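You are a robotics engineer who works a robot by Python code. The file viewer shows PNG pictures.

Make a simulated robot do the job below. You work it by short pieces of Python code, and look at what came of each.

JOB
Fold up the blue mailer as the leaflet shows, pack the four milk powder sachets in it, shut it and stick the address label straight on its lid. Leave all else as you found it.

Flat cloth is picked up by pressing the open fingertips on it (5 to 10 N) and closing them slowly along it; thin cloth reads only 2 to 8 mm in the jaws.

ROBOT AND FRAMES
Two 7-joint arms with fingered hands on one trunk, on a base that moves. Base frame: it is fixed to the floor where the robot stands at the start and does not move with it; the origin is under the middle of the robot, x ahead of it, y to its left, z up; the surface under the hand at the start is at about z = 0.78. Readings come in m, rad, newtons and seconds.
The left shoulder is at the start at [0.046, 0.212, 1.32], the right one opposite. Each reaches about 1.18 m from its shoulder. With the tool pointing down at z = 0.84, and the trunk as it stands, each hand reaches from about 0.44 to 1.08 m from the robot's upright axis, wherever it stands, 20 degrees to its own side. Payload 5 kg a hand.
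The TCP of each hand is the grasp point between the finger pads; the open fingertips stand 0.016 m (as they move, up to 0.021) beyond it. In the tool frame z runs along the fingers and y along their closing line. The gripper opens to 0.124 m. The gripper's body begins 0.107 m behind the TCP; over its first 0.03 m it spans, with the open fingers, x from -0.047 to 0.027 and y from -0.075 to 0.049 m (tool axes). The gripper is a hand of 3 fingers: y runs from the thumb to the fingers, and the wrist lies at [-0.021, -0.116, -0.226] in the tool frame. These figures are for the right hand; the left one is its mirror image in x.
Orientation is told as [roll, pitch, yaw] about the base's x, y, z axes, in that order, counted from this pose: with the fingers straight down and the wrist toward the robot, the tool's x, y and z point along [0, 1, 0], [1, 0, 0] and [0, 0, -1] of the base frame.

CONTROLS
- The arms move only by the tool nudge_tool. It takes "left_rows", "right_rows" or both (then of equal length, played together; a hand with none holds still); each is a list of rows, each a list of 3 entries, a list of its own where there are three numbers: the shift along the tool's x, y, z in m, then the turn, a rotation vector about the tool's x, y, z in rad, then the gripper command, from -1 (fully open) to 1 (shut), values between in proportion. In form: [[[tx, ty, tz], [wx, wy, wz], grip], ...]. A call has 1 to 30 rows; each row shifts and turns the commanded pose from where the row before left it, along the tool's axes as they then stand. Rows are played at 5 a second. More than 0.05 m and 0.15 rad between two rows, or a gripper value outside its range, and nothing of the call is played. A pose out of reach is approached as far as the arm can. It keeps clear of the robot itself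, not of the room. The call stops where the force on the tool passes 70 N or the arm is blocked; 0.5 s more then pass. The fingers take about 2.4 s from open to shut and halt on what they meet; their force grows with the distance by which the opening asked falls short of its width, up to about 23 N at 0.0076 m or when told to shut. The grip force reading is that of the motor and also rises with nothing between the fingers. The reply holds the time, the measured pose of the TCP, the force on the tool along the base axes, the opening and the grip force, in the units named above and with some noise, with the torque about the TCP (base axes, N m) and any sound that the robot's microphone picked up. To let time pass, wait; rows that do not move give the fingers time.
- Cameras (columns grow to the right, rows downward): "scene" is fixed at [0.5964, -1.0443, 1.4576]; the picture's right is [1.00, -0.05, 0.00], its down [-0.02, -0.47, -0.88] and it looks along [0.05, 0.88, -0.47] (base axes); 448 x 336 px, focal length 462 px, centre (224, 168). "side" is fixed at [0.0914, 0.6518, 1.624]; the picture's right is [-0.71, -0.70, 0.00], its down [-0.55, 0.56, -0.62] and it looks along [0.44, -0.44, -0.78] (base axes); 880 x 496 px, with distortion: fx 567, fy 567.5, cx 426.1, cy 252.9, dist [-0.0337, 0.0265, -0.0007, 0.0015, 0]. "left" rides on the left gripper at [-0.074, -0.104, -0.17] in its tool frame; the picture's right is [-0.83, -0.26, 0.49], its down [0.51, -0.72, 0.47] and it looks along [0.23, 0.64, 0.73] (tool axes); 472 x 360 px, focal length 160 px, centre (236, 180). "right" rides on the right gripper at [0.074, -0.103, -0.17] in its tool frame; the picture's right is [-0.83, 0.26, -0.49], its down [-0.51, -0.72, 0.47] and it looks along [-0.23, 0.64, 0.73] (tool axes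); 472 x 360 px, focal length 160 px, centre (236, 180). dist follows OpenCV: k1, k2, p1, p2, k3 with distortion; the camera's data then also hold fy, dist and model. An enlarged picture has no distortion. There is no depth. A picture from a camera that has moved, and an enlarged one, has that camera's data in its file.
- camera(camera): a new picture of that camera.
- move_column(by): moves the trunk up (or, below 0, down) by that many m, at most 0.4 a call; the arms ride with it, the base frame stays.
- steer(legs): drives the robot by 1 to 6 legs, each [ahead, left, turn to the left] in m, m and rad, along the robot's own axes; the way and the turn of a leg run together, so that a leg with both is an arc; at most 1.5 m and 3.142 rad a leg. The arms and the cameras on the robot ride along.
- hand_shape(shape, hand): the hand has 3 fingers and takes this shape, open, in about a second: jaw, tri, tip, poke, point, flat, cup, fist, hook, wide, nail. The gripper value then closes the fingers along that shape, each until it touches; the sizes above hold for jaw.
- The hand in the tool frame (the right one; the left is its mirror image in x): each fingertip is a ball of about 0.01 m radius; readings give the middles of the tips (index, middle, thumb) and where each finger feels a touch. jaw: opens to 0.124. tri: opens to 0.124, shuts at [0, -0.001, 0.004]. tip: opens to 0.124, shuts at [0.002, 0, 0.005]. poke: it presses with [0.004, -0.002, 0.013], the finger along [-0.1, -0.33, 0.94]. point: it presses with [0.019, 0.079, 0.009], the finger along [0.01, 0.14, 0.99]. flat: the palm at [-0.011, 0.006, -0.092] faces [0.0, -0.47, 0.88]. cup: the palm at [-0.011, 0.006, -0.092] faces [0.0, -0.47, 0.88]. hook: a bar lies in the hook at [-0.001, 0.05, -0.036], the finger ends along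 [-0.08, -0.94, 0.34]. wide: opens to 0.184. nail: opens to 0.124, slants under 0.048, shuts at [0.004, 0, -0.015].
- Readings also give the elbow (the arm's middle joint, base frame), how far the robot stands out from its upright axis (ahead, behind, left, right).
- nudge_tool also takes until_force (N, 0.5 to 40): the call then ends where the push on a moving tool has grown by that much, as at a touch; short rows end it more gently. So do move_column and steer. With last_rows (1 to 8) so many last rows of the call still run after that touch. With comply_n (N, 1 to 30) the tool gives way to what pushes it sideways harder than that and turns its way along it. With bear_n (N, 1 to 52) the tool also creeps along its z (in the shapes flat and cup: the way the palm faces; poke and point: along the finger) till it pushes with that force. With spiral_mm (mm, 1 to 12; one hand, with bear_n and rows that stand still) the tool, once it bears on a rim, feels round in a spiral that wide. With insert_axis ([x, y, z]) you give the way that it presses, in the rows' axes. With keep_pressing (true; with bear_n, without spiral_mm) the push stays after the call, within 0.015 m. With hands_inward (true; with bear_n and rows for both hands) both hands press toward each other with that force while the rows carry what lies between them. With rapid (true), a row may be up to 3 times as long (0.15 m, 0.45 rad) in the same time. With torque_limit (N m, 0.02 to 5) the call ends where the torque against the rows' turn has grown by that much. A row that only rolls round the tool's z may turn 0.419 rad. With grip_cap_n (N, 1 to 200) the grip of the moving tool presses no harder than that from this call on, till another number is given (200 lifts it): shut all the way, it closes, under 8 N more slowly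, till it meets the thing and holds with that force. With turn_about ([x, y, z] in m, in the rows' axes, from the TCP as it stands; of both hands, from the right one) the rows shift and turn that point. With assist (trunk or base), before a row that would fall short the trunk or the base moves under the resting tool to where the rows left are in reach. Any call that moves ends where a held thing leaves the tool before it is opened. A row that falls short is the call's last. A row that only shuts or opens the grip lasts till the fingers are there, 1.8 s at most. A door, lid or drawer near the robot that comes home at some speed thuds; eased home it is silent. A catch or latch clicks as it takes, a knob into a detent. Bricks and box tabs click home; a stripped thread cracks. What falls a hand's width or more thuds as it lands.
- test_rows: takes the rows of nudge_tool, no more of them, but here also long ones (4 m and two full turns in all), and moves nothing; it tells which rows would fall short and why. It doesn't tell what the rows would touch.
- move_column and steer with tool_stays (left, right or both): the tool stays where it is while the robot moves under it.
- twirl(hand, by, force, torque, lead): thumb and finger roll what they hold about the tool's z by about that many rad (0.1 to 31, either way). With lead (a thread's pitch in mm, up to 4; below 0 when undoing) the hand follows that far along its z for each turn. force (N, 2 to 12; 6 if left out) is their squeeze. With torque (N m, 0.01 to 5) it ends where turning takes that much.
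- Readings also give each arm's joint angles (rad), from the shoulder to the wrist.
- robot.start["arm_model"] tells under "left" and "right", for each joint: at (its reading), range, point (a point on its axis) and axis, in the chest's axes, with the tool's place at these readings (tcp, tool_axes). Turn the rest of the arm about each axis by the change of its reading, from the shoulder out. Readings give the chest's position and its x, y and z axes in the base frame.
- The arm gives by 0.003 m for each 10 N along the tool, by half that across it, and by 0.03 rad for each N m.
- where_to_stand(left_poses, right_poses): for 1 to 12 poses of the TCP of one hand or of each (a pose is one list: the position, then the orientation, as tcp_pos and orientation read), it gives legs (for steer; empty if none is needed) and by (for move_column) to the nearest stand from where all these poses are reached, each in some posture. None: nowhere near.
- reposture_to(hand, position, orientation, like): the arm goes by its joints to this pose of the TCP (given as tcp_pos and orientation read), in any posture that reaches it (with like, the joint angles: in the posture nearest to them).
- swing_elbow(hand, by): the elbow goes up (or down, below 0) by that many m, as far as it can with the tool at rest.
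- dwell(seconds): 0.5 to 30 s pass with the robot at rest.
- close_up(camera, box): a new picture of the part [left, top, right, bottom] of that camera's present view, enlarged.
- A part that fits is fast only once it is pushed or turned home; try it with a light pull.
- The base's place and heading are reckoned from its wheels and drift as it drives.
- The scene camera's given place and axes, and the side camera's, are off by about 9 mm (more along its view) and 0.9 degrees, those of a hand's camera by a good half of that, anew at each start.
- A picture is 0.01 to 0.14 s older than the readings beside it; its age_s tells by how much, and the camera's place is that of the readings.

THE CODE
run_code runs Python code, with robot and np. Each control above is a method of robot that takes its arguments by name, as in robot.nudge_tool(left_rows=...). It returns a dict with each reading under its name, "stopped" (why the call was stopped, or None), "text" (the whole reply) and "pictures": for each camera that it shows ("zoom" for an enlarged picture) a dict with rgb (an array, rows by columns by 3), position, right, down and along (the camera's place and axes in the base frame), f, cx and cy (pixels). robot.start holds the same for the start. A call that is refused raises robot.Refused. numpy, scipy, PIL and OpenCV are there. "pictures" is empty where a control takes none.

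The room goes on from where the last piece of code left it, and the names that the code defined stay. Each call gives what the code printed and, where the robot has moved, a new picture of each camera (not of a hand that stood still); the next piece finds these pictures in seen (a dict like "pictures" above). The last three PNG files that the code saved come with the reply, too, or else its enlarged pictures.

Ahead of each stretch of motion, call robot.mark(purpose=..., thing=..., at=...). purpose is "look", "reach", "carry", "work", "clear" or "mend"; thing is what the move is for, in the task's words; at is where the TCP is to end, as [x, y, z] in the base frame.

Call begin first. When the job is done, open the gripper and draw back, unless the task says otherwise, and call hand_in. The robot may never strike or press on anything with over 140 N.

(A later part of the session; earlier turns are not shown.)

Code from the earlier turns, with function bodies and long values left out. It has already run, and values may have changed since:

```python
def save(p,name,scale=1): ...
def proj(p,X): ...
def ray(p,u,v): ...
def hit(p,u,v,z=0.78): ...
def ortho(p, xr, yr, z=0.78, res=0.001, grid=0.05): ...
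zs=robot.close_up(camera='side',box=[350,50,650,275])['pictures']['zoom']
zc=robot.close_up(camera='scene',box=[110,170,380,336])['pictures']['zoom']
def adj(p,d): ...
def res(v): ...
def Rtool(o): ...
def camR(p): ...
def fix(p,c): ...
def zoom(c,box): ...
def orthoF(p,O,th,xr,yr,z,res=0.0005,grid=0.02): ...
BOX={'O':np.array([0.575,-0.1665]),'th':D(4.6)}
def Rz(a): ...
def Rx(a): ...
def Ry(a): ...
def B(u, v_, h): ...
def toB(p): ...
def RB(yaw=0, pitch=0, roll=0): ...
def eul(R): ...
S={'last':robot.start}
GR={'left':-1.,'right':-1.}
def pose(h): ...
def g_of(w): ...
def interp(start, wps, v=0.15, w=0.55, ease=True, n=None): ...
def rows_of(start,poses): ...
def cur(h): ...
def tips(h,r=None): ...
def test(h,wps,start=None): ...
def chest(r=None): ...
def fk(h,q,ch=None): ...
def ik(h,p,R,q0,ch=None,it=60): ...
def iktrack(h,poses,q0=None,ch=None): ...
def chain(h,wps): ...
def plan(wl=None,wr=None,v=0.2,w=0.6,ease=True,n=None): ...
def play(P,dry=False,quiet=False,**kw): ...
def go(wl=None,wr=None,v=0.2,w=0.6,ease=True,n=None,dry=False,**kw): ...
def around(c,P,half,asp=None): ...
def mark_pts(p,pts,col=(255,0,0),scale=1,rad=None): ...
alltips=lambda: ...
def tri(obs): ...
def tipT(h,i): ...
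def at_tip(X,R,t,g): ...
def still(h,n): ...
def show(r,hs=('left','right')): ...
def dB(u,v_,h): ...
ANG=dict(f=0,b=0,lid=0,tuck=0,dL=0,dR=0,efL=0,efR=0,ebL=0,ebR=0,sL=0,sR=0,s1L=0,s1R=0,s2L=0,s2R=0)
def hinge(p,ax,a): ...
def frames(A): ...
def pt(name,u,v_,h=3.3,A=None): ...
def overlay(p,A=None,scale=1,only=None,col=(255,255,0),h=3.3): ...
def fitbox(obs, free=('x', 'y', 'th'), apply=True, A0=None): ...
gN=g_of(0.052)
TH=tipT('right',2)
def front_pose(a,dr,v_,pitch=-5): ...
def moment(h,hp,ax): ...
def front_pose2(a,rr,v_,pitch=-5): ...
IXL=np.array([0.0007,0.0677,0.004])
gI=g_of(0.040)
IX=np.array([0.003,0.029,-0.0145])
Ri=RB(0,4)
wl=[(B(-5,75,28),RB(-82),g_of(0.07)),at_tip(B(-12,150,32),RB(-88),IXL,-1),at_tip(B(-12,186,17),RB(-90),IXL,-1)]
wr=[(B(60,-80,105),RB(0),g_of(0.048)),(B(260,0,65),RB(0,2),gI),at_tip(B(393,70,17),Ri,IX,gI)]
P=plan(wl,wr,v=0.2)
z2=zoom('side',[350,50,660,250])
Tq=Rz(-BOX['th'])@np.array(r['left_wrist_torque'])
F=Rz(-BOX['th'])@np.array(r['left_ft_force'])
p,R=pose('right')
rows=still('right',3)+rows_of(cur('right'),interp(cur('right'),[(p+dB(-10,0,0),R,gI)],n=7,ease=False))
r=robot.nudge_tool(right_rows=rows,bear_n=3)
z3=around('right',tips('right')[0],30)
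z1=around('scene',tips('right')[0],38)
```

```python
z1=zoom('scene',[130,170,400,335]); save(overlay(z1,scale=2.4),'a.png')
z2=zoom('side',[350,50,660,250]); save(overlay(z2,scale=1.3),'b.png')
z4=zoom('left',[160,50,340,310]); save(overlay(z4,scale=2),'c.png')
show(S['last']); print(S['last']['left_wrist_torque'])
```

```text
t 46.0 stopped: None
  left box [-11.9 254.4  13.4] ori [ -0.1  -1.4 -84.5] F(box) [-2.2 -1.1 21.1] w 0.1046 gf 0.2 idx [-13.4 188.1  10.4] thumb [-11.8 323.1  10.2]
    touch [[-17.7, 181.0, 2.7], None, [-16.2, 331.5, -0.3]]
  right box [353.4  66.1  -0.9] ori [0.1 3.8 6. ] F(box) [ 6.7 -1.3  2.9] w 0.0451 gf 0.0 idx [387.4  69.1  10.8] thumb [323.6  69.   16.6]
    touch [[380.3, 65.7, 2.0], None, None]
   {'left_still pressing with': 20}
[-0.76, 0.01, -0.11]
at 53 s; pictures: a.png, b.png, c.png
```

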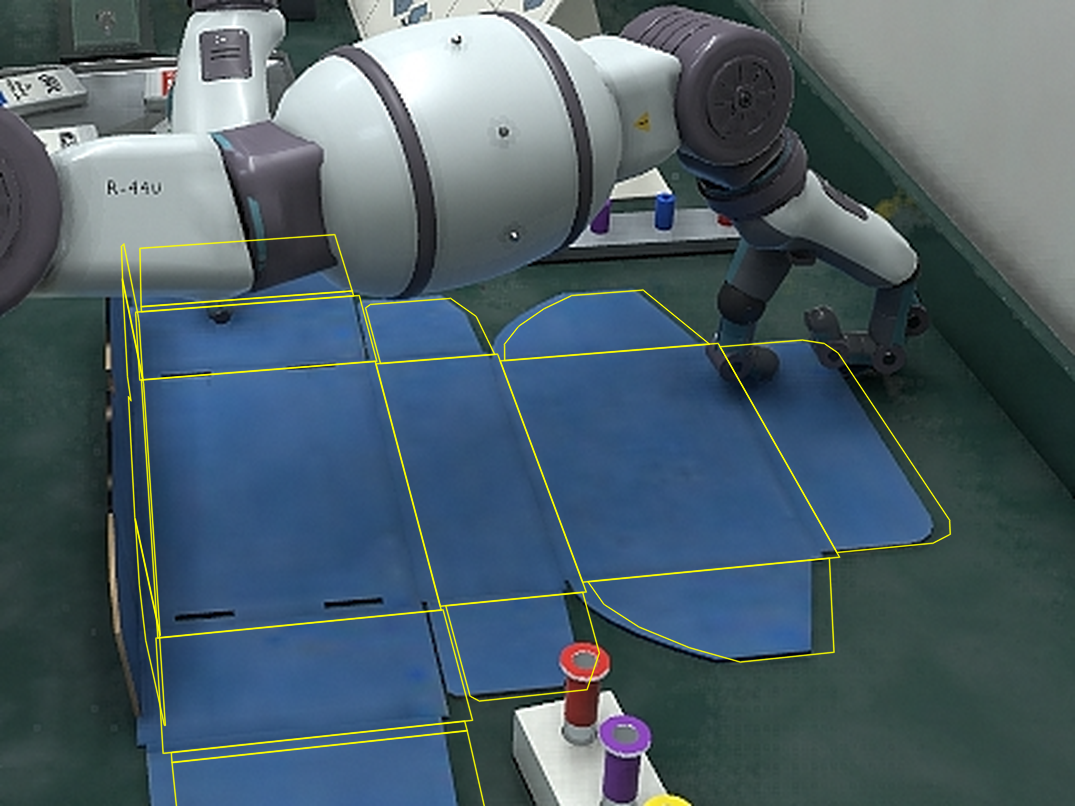

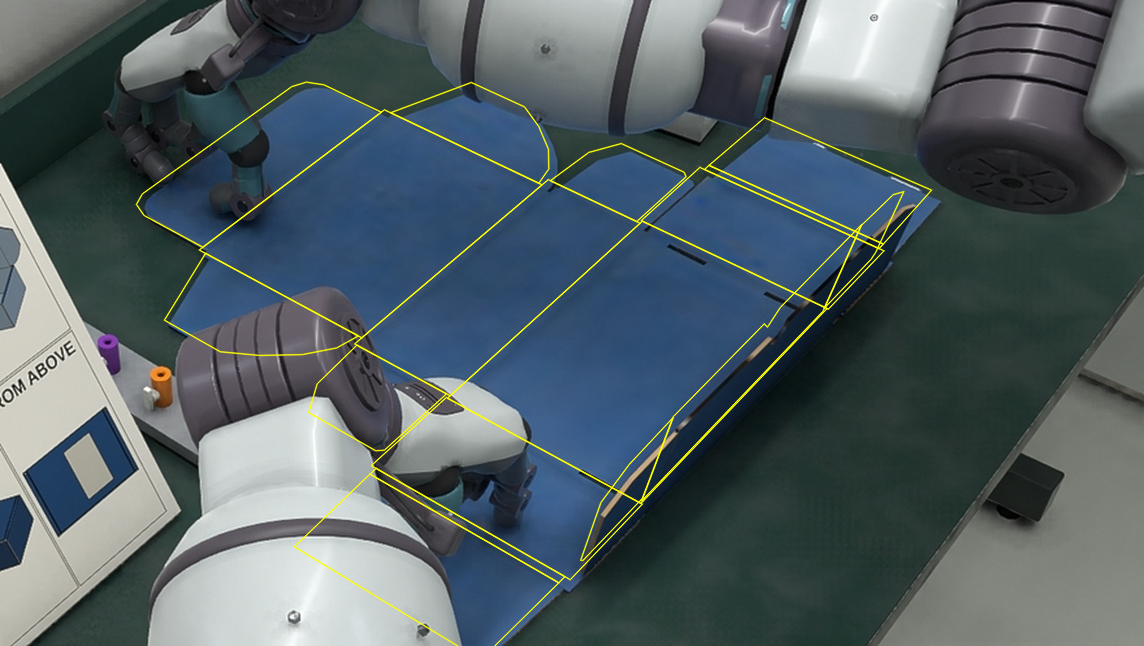

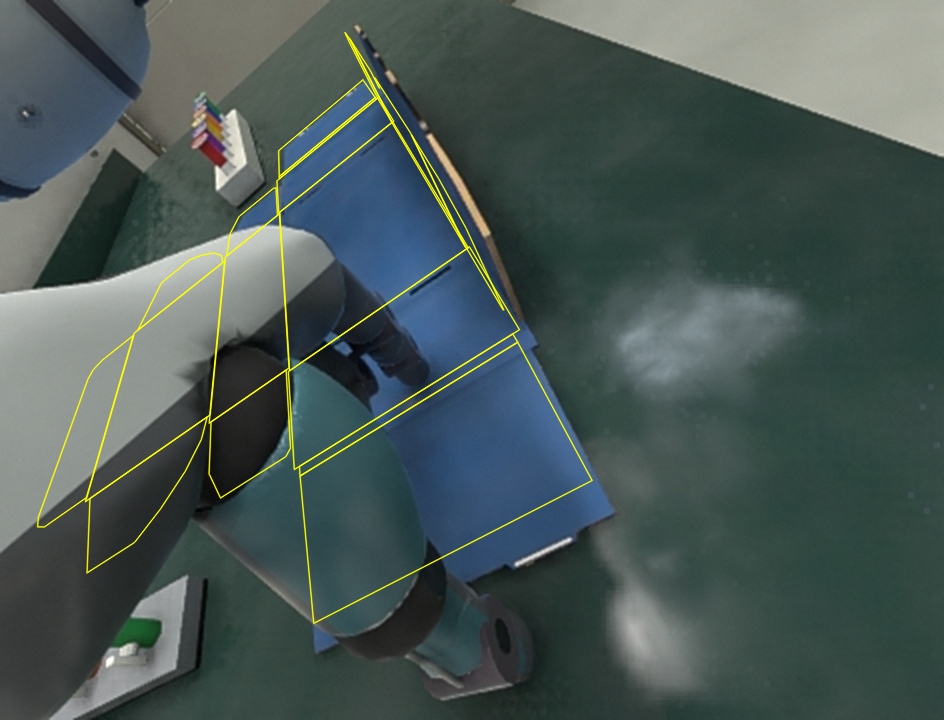

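```python
robot.mark(purpose='mend',thing='blue mailer',at=pose('left')[0].tolist())
r=robot.nudge_tool(left_rows=still('left',3),bear_n=10,keep_pressing=True); show(r); print(r['left_wrist_torque'],r['left_fingertips'],r['right_fingertips'])
z1=zoom('scene',[130,170,400,335]); save(overlay(z1,scale=2.4),'a.png')
z2=zoom('side',[350,50,660,250]); save(overlay(z2,scale=1.3),'b.png')
z3=around('right',tips('right')[0],30); save(z3,'c.png',2)
```

```text
t 54.9 stopped: None
  left box [-12.2 254.2  15.1] ori [ -0.3  -1.3 -84.9] F(box) [-5.   0.1 11.8] w 0.1094 gf 0.0 idx [-13.2 193.2  11.2] thumb [-11.1 327.1  11.5]
    touch [[-17.8, 185.2, 2.5], None, None]
  right box [355.   65.2  -1.9] ori [-0.1  4.1  5.9] F(box) [ 5.7 -1.7 -0.2] w 0.039 gf 0.0 idx [384.6  69.4  10.6] thumb [325.3  68.2  15.8]
    touch [[376.7, 63.4, 3.2], None, None]
   {'left_mean force': [-4.46, -1.82, 12.91], 'left_still pressing with': 10, 'right_mean force': [7.06, -1.3, 0.14]}
[-0.81, 0.01, -0.26] [[-0.0001, 0.0609, 0.0052], [0.0135, -0.0038, -0.0576], [0.0001, -0.073, 0.002]] [[0.0042, 0.0287, -0.0146], [-0.0132, -0.0041, -0.0566], [0.0029, -0.0309, -0.0155]]
at 59 s; pictures: scene, left, side, a.png, b.png, c.png
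```

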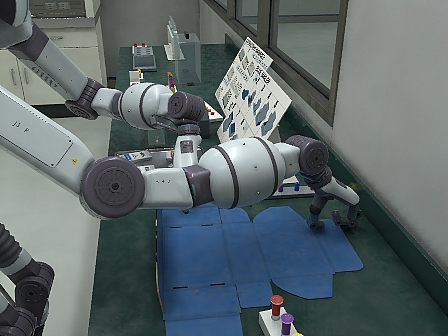

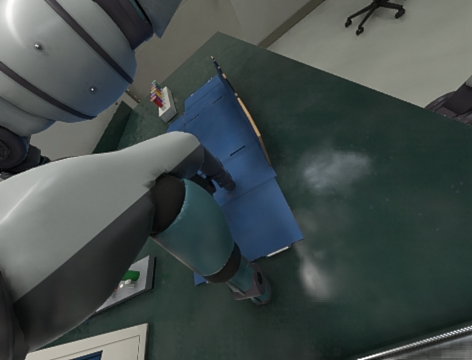

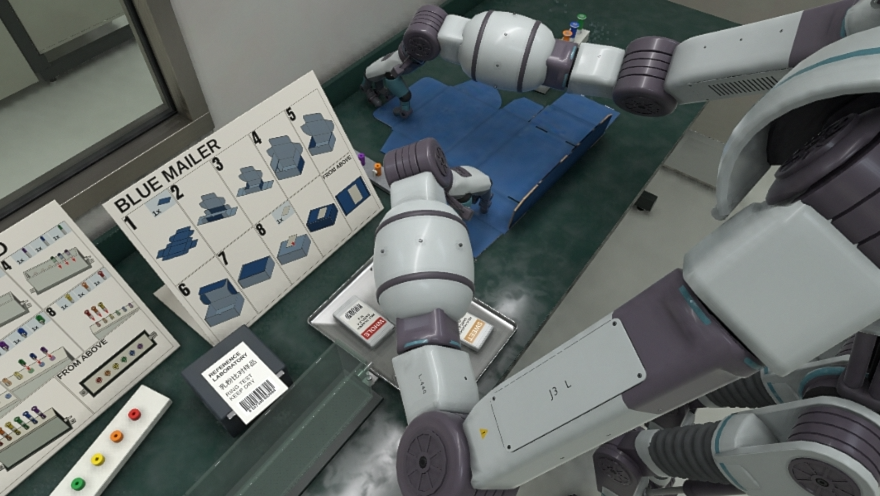

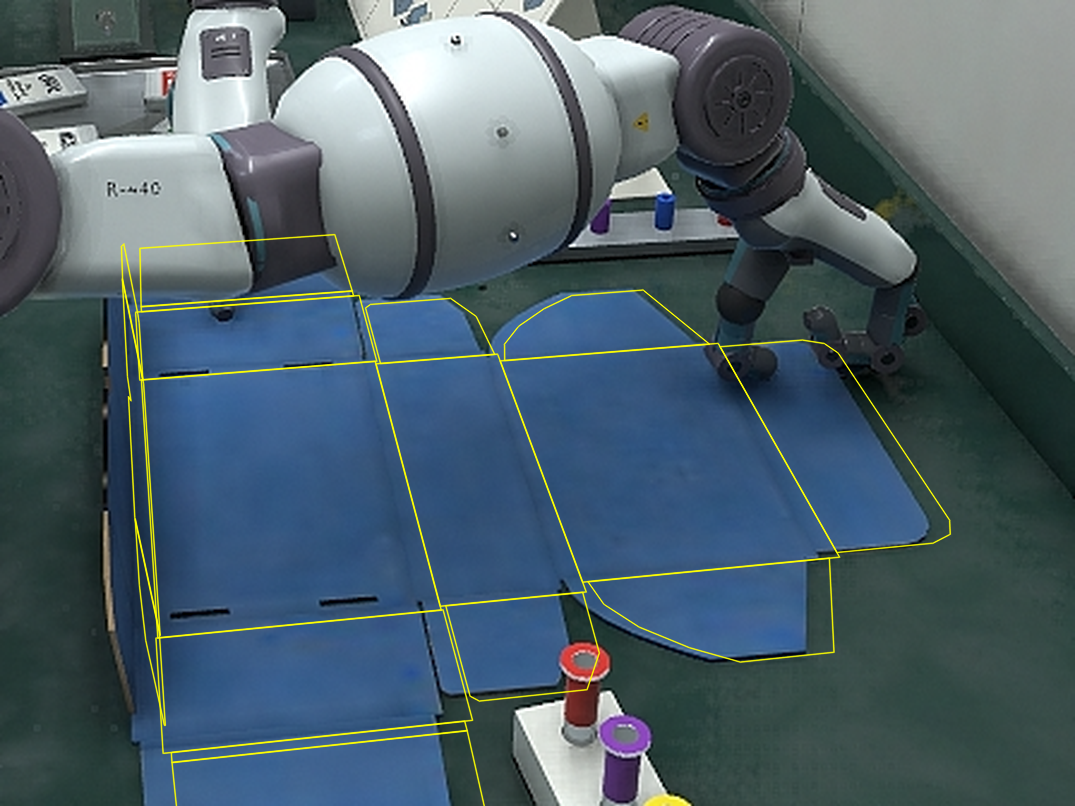

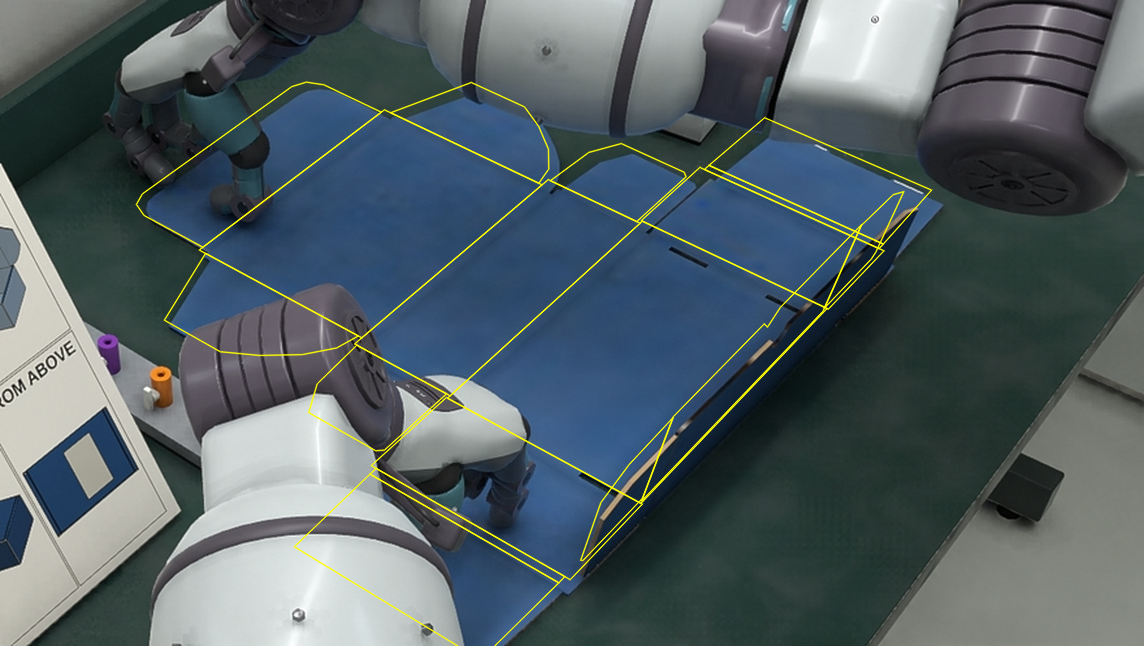

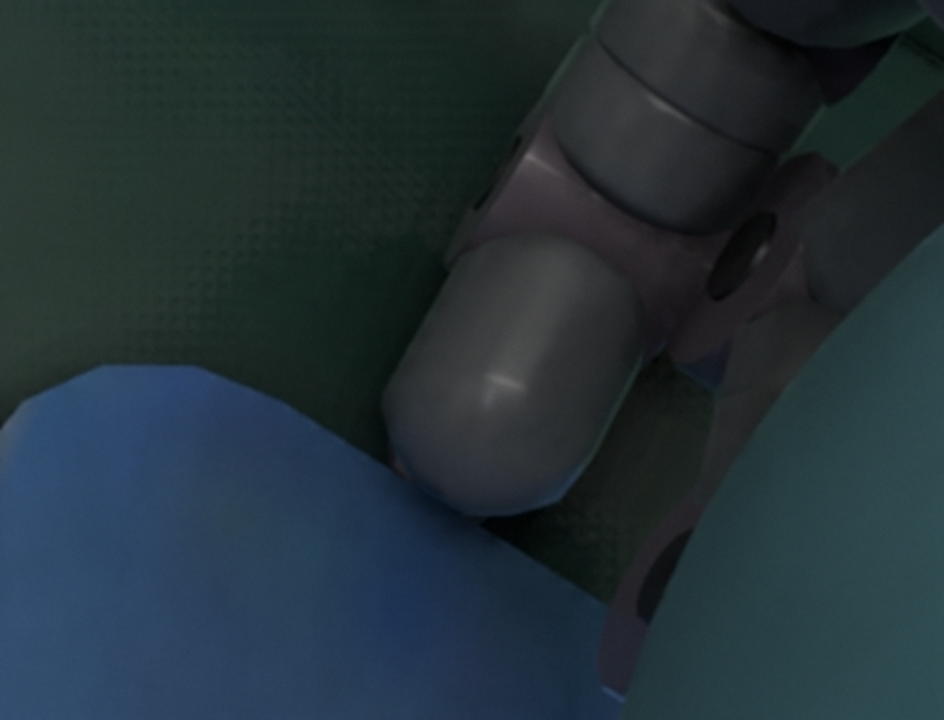

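```python
def cur(h):
    p,R=pose(h); F=np.array(S['last'][h+'_ft_force']); Ft=R.T@F
    off=-R@(Ft*np.array([0.00015,0.00015,0.0003])) if np.linalg.norm(F)>2.5 else 0
    return (p+off,R,GR[h])
IX=np.array([0.004,0.029,-0.0145]); Ri=RB(0,6,15)
w1=at_tip(B(390,74,15),RB(0,5,5),IX,gI); w2=at_tip(B(388,80,15),Ri,IX,gI)
robot.mark(purpose='mend',thing='lid of the mailer',at=w2[0].tolist())
r=go(None,[w1,w2],v=0.05,w=0.35); show(r)
z1=zoom('scene',[130,170,400,335]); save(overlay(z1,scale=2.4),'a.png')
z2=zoom('side',[350,50,660,250]); save(overlay(z2,scale=1.3),'b.png')
z3=around('right',tips('right')[0],30); save(z3,'c.png',2)
```

```text
t 61.6 stopped: None
  right box [355.9  81.5   0.9] ori [15.1  6.1  6.1] F(box) [0.2 0.2 0.1] w 0.0399 gf 0.1 idx [387.3  82.   13.4] thumb [326.9  80.2  19.8]
   {'left_still pressing with': 10}
t 61.6 stopped: None
  left box [-12.5 253.7  14.7] ori [ -0.1  -1.1 -84.3] F(box) [-0.8  0.4  8.6] w 0.1104 gf 0.0 idx [-13.2 191.6   9.8] thumb [-12.  326.7  11.2]
    touch [[-17.0, 185.9, 1.6], None, None]
  right box [355.9  81.5   0.9] ori [15.1  6.1  6.1] F(box) [0.2 0.2 0.1] w 0.0399 gf 0.1 idx [387.3  82.   13.4] thumb [326.9  80.2  19.8]
   {'left_still pressing with': 10}
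at 66 s; pictures: scene, right, side, a.png, b.png, c.png
```

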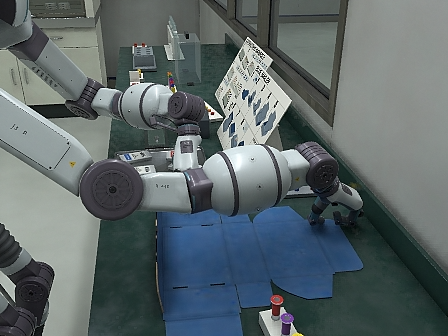

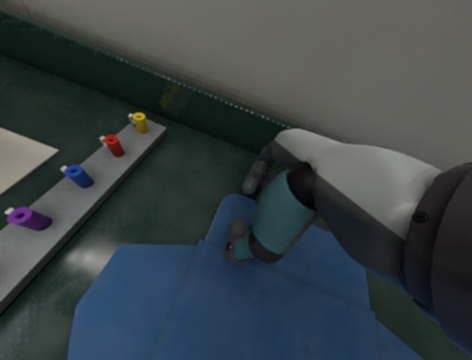

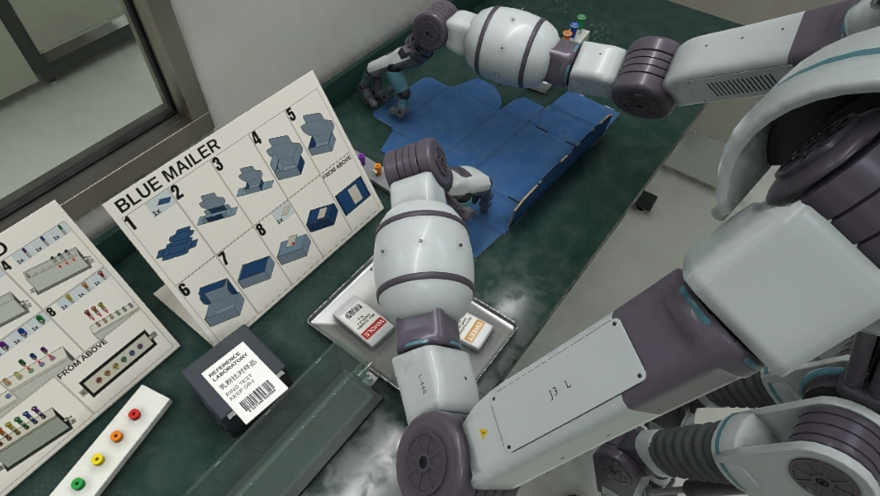

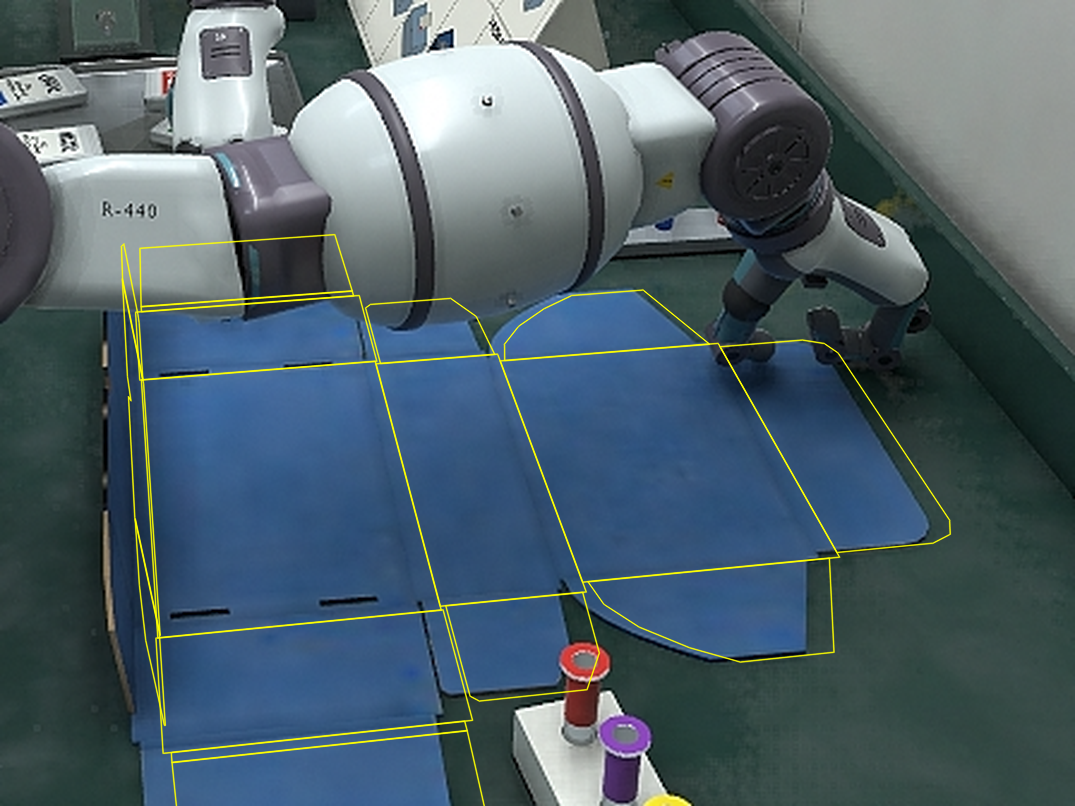

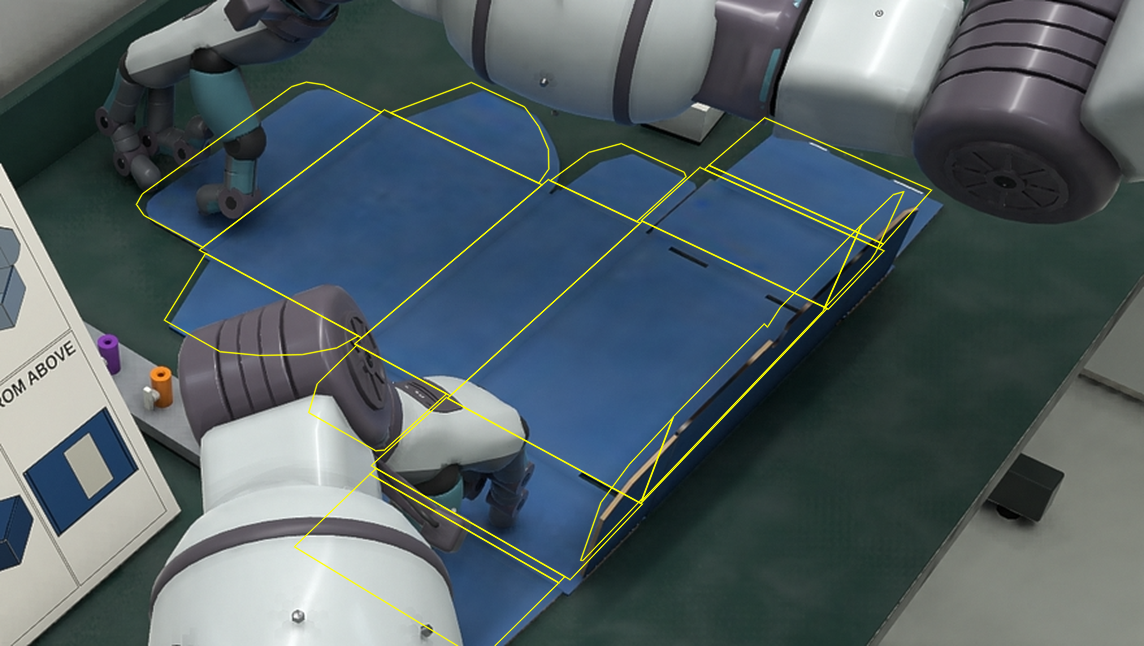

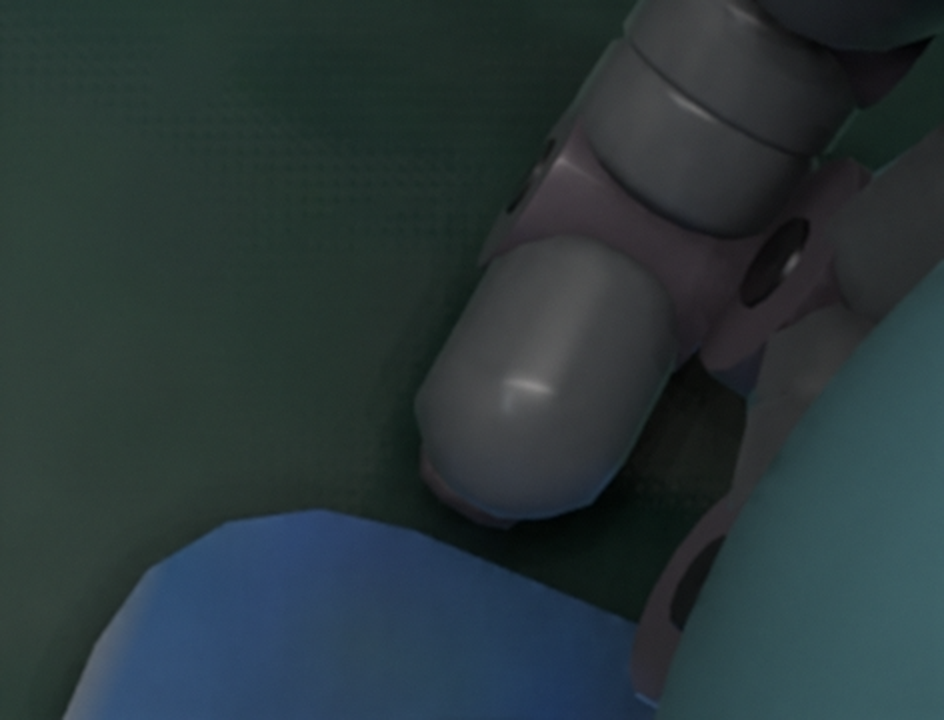

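```python
fitbox([(z1,2.4,'floor',(-40,-114,2),(200,613)),(z1,2.4,'floor',(41,-114,2),(348,601)),(z1,2.4,'floor',(-40,114,2),(185,373)),(z1,2.4,'sR',(77,-201.5,2),(442,713)),(z1,2.4,'dR',(274,-181,2),(806,650)),(z2,1.3,'floor',(41,-114,2),(688,257)),(z2,1.3,'dL',(274,181,2),(169,329)),(z2,1.3,'s2R',(-71,-287,2),(942,203)),(z2,1.3,'sL',(-77,201.5,2),(567,594))])
show(S['last'],('right',))
robot.mark(purpose='work',thing='lid of the mailer',at=(pose('right')[0]+dB(-9,0,-3)).tolist())
r=robot.nudge_tool(right_rows=still('right',4),bear_n=2.5); show(r,('right',))
```

```text
fit {'x': -10.9, 'y': 7.9, 'th': -1.0} res mm [ 0.5  0.9  1.4  0.5 -0.4  0.9  0.1  0.3  0.   0.5 -1.   0.9 -1.  -0.5
  0.7  2.2  1.   1. ] O [ 0.5704 -0.1585] th 4.88
t 61.6 stopped: None
  right box [364.6  79.2   0.9] ori [15.1  6.1  6.1] F(box) [0.2 0.2 0.1] w 0.0399 gf 0.1 idx [396.   80.2  13.4] thumb [335.6  77.3  19.8]
   {'left_still pressing with': 10}
t 68.0 stopped: None
  right box [363.9  79.2  -2.7] ori [15.1  6.   6.1] F(box) [-0.2  0.7  1.7] w 0.0403 gf 0.0 idx [395.2  80.3   9.9] thumb [334.8  77.4  16.1]
    touch [[390.1, 76.5, -0.1], None, None]
   {'left_mean force': [-0.73, 0.02, 10.22], 'left_still pressing with': 10, 'right_mean force': [-0.03, 0.12, 0.41]}
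at 68 s; pictures: scene, right, side
```

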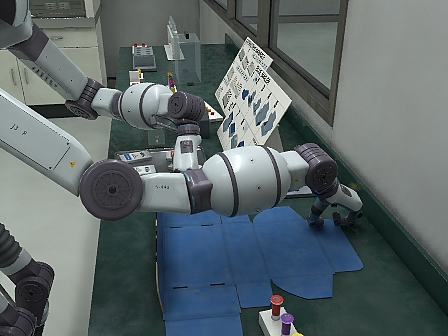

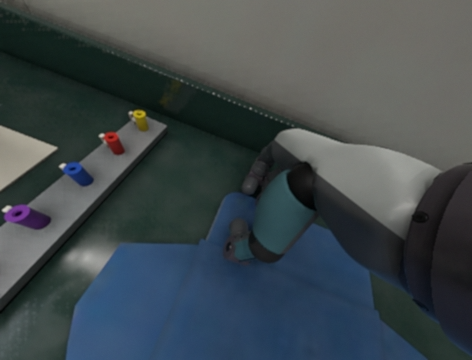

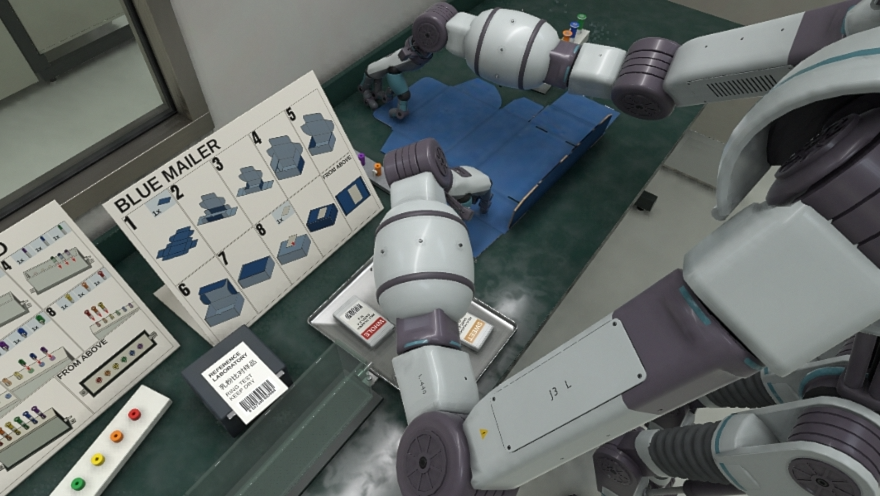

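```python
p,R=pose('right')
r=go(None,[(p+dB(-8,0,0),R,gI)],n=6,ease=False,bear_n=3); print(r['right_fingertips'])
z3=around('right',tips('right')[0],30); save(z3,'c.png',2)
z2=around('side',tips('right')[0],70); save(z2,'b.png',1.3)
z1=around('scene',tips('right')[0],38); save(z1,'a.png',2)
```

```text
t 72.1 stopped: None
  right box [358.   78.7  -0.4] ori [14.8  5.8  6.1] F(box) [4.9 0.5 3.6] w 0.0454 gf 0.1 idx [392.4  78.5  10.6] thumb [328.9  76.9  18.4]
    touch [[385.9, 74.9, 0.9], None, None]
   {'left_still pressing with': 10}
[[0.0028, 0.0331, -0.0142], [-0.0132, -0.0041, -0.0566], [0.0029, -0.0309, -0.0155]]
at 77 s; pictures: scene, right, side, c.png, b.png, a.png
```

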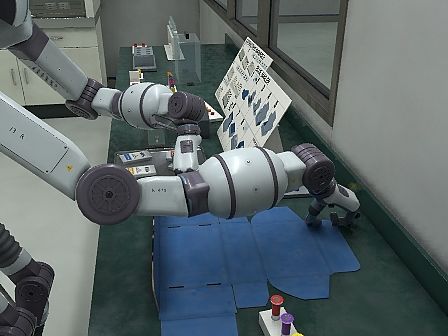

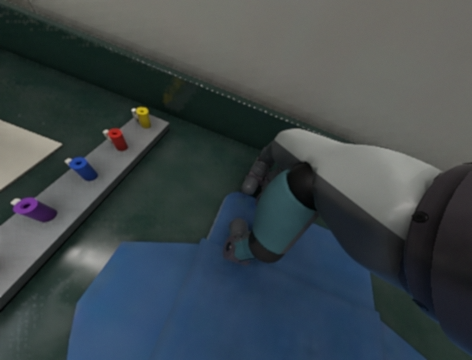

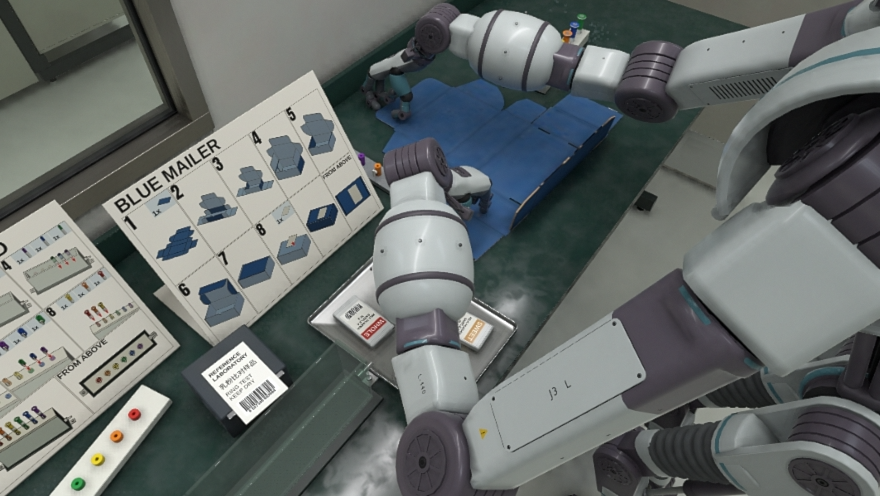

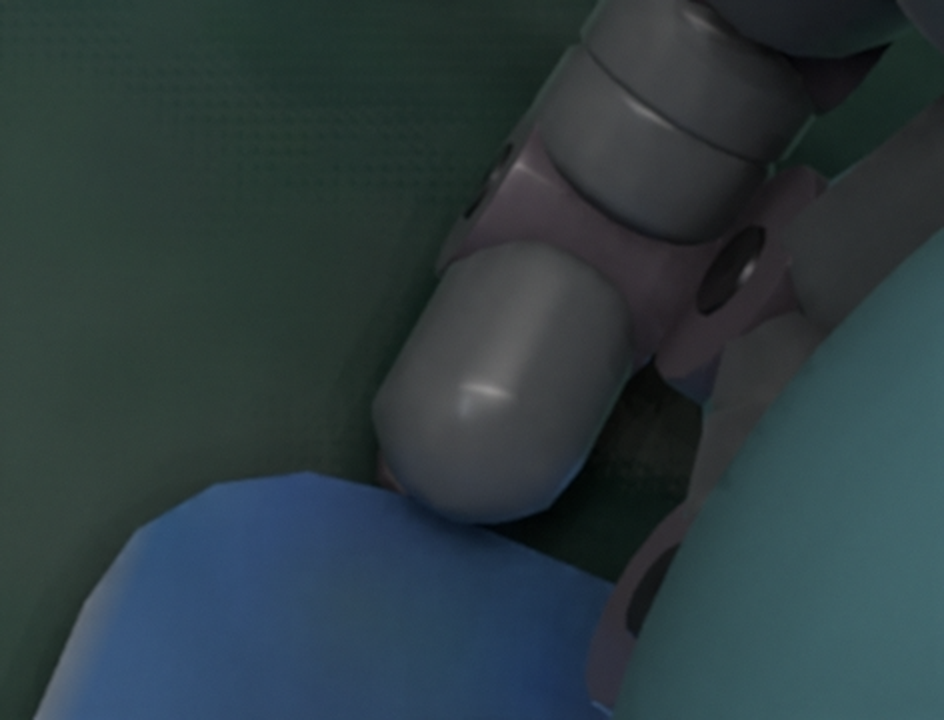

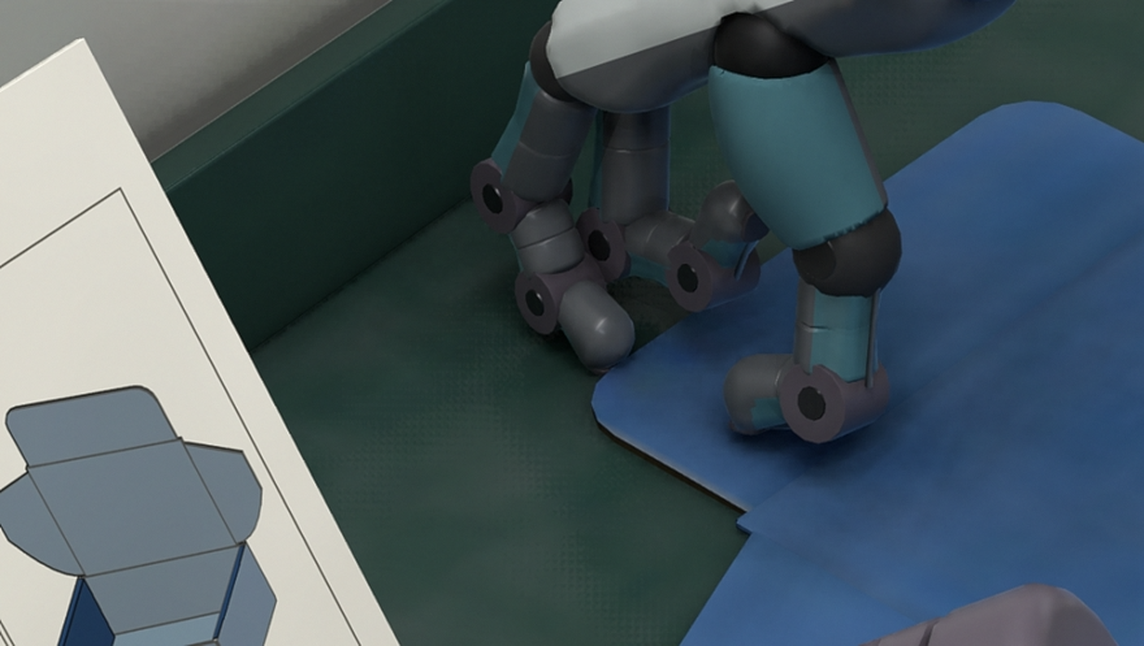

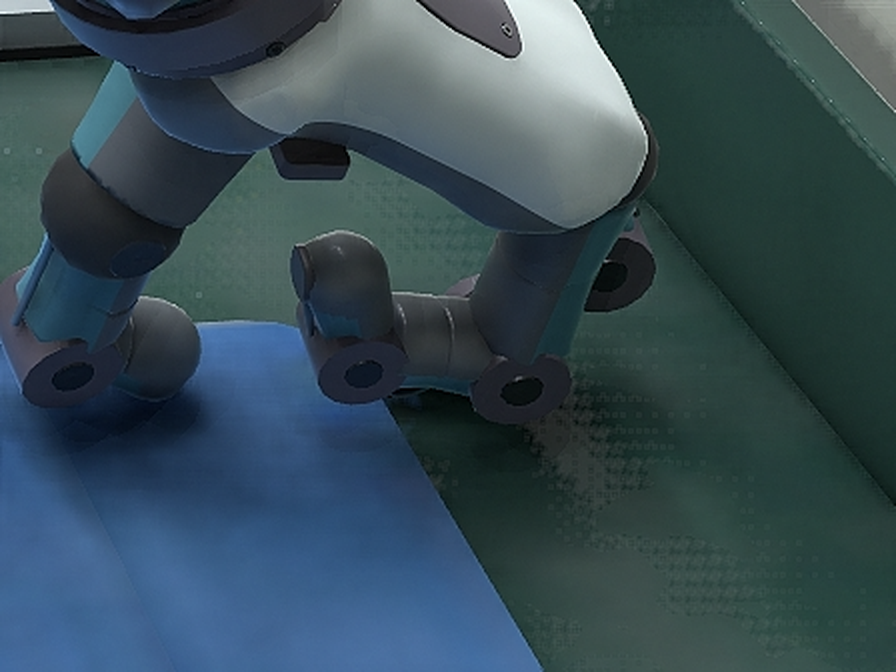

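```python
z2a=zoom('side',[360,75,470,137])
p,R=pose('right')
robot.mark(purpose='work',thing='lid of the mailer',at=(p+dB(-1,0,12)).tolist())
rows=rows_of((p,R),interp((p,R,gI),[(p+dB(-1,0,12),R,gI)],n=4,ease=False))
r=robot.nudge_tool(right_rows=rows); show(r); print(r['right_fingertips'])
z2=zoom('side',[360,75,470,137]); save(np.vstack([z2a['rgb'],z2['rgb']]),'b.png',1.1)
z3=around('right',tips('right')[0],30); save(z3,'c.png',2)
z1=zoom('scene',[130,170,400,335]); save(overlay(z1,scale=2.4),'a.png')
```

```text
t 80.8 stopped: None
  left box [ -6.3 246.1  15.4] ori [ -0.2  -1.1 -84.4] F(box) [-0.2 -1.8 10. ] w 0.1098 gf 0.0 idx [ -6.4 184.6  10.5] thumb [ -7.1 319.   11.9]
    touch [[-9.9, 177.4, 2.7], None, None]
  right box [354.7  79.6   9.5] ori [15.1  6.2  6.1] F(box) [-0.6  0.2  0.1] w 0.0404 gf 0.0 idx [385.8  80.2  21.7] thumb [325.7  77.8  28.5]
   {'left_still pressing with': 10}
[[0.004, 0.0296, -0.015], [-0.0132, -0.0041, -0.0566], [0.0029, -0.0309, -0.0155]]
at 85 s; pictures: scene, right, side, b.png, c.png, a.png
```

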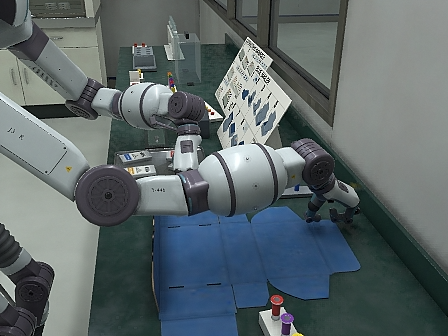

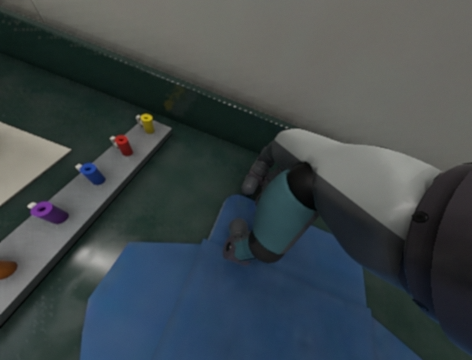

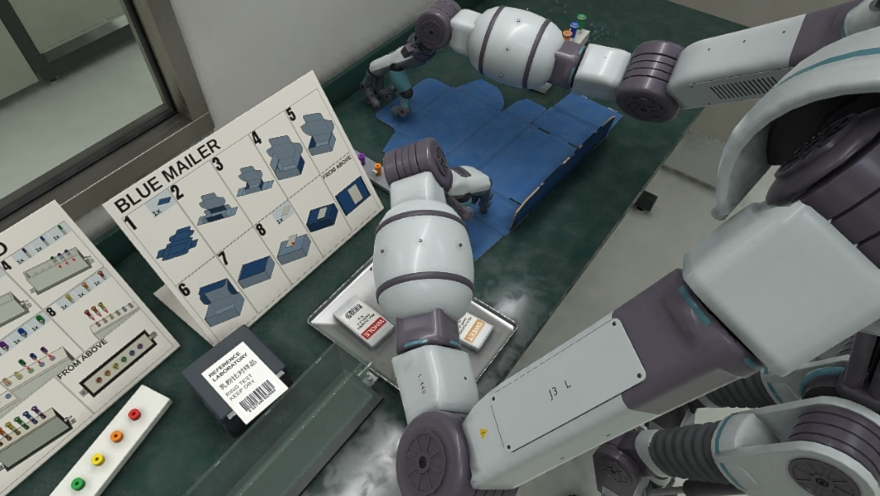

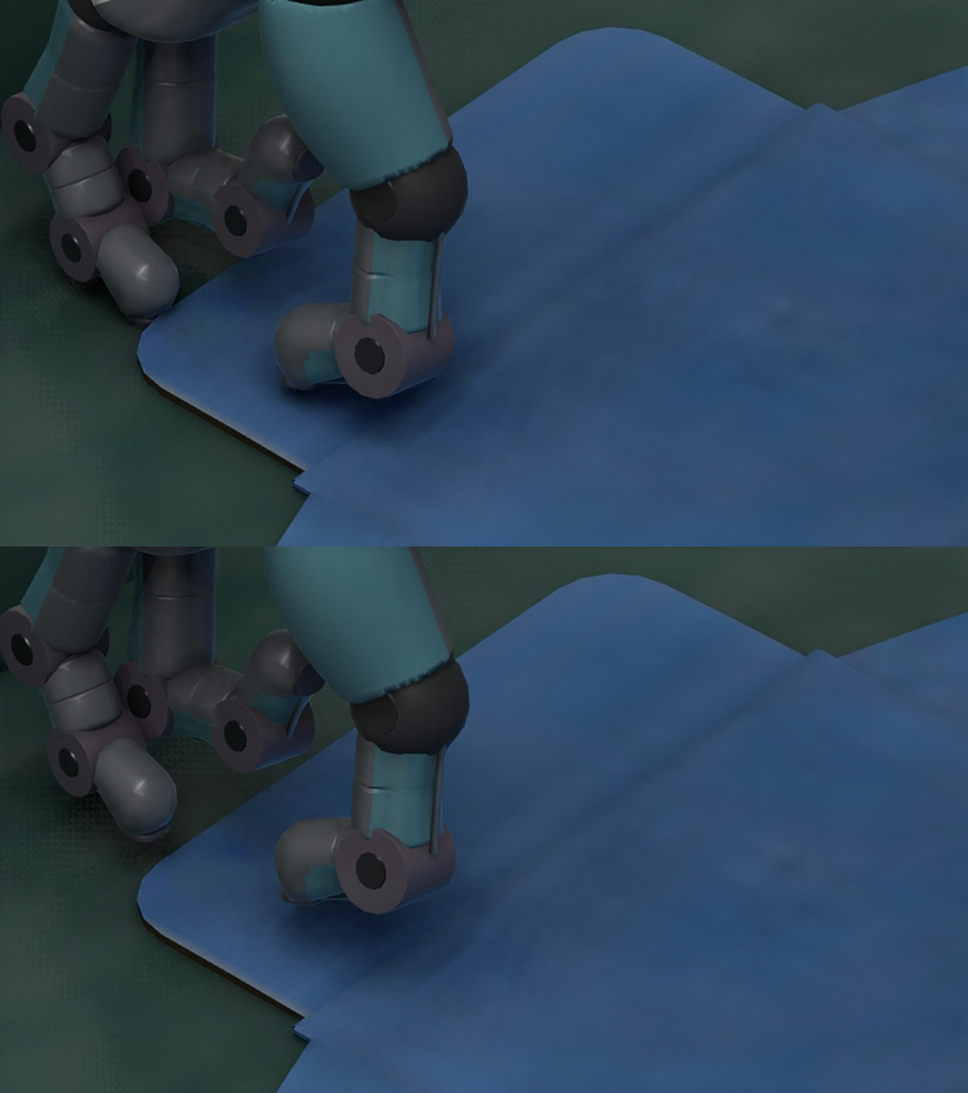

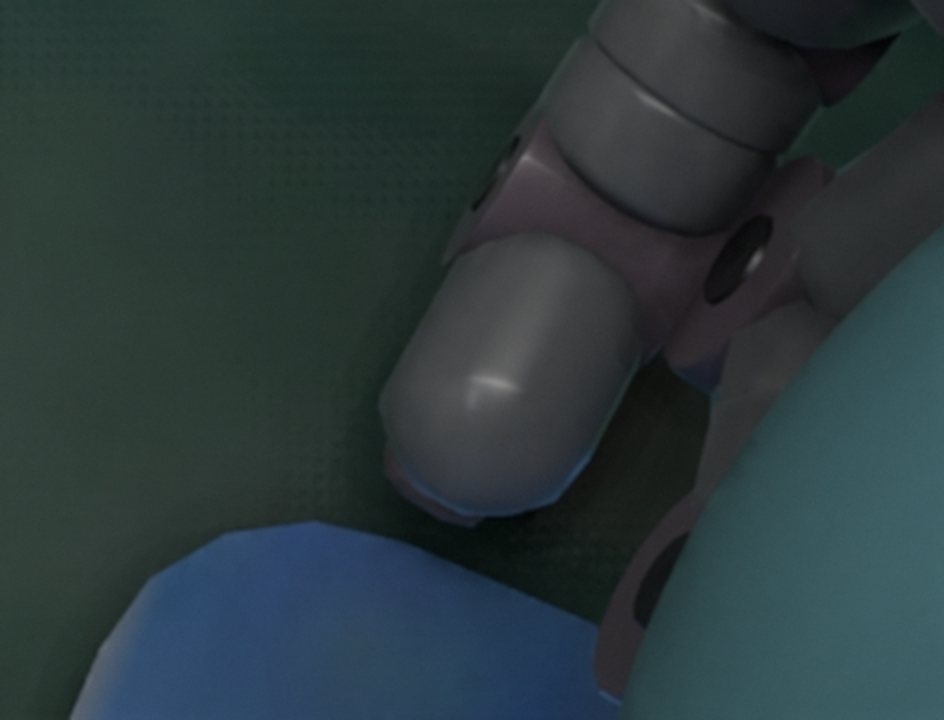

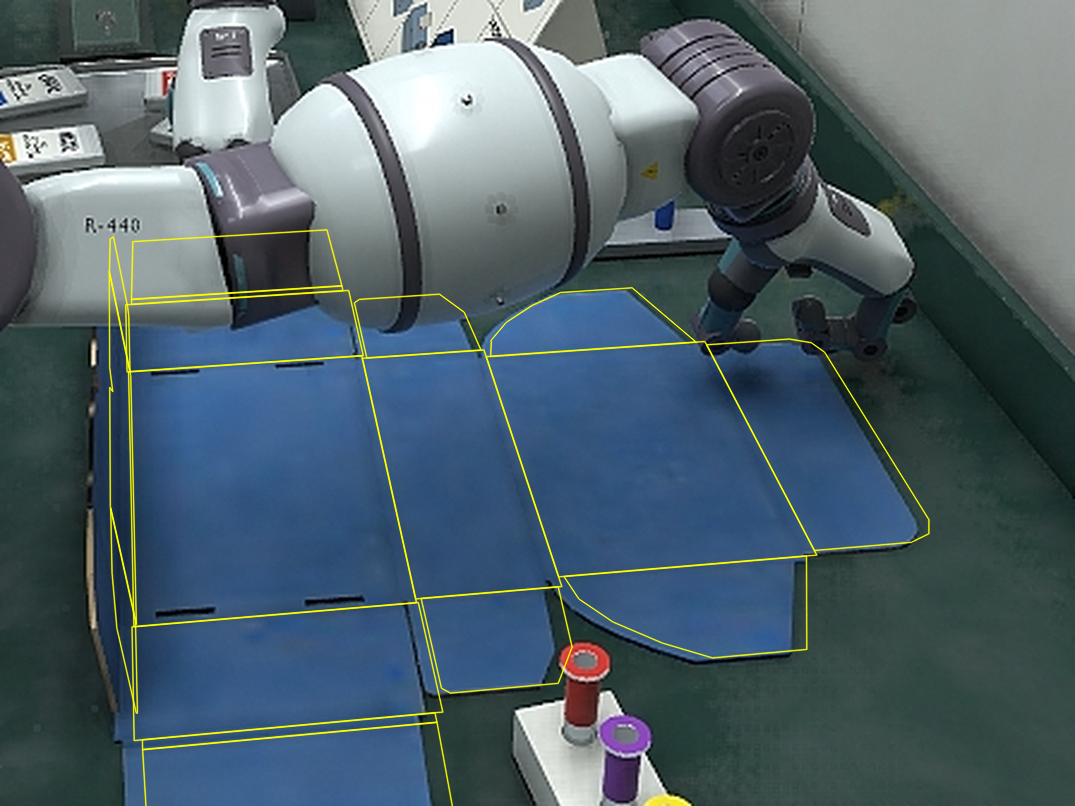

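```python
z1=zoom('scene',[130,170,400,335]); z2=zoom('side',[350,50,660,250])
fitbox([(z1,2.4,'floor',(-40,-114,2),(185,611)),(z1,2.4,'floor',(41,-114,2),(334,600)),(z1,2.4,'floor',(-40,114,2),(175,372)),(z1,2.4,'floor',(41,114,2),(299,365)),(z1,2.4,'dR',(274,-181,2),(791,652)),(z1,2.4,'sR',(-77,-201.5,2),(116,740)),(z1,2.4,'f',(-156,-117,1),(89,508)),(z1,2.4,'efR',(-139,-189,1),(95,628))],free=('x','y','th','f'))
save(overlay(z1,scale=2.4),'a.png'); save(overlay(z2,scale=1.3),'b.png')
TH=np.array([0.0025,-0.037,-0.0135]); gN=g_of(0.052)
for du in (0,-30,-45,-60):
    w=at_tip(B(320+du,-115,12),RB(90,-5),TH,gN)
    t=robot.test_rows(right_rows=rows_of(cur('right'),[(B(300,-40,60),RB(45),gN),w]))['text']; print(du,t.split('\n')[0])
print(robot.where_to_stand(right_poses=[list(at_tip(B(320,-115,12),RB(90,-5),TH,gN)[0])+list(eul(RB(90,-5)))])['text'])
scn=fix(robot.camera(camera='scene')['pictures']['scene'],'scene')
X,e=tri([(zs_:=fix(zs,'side'),(536,24)),(fix(zc,'scene'),(277,275))]); print('red tube top',X.round(3),toB(X).round(0),e)
```

```text
fit {'x': -7.4, 'y': 1.4, 'th': -0.4, 'f': 83.4} res mm [ 0.4  1.1  0.8  0.6 -0.5  0.7 -0.  -0.  -0.3  0.   0.1 -0.1  0.1 -1.5
 -0.7 -0.8] O [ 0.563  -0.1571] th 4.5
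0 right hand would fall short: row 2 (row 2: the arm is stretched; short by 0.01 m and 0.105 rad; the last pose is in reach with the trunk moved by -0.05 m; with assist the robot looks for a place from which the rows are in reach)
-30 every row is in reach
-45 every row is in reach
-60 every row is in reach
legs: [[0.15, 0.0, 0.0]]
by: -0.1
red tube top [ 0.726 -0.397  0.856] [ 143. -252.   76.] [0.054501756174195545, 0.054501756174226215]
at 92 s; pictures: scene, side, a.png, b.png
```

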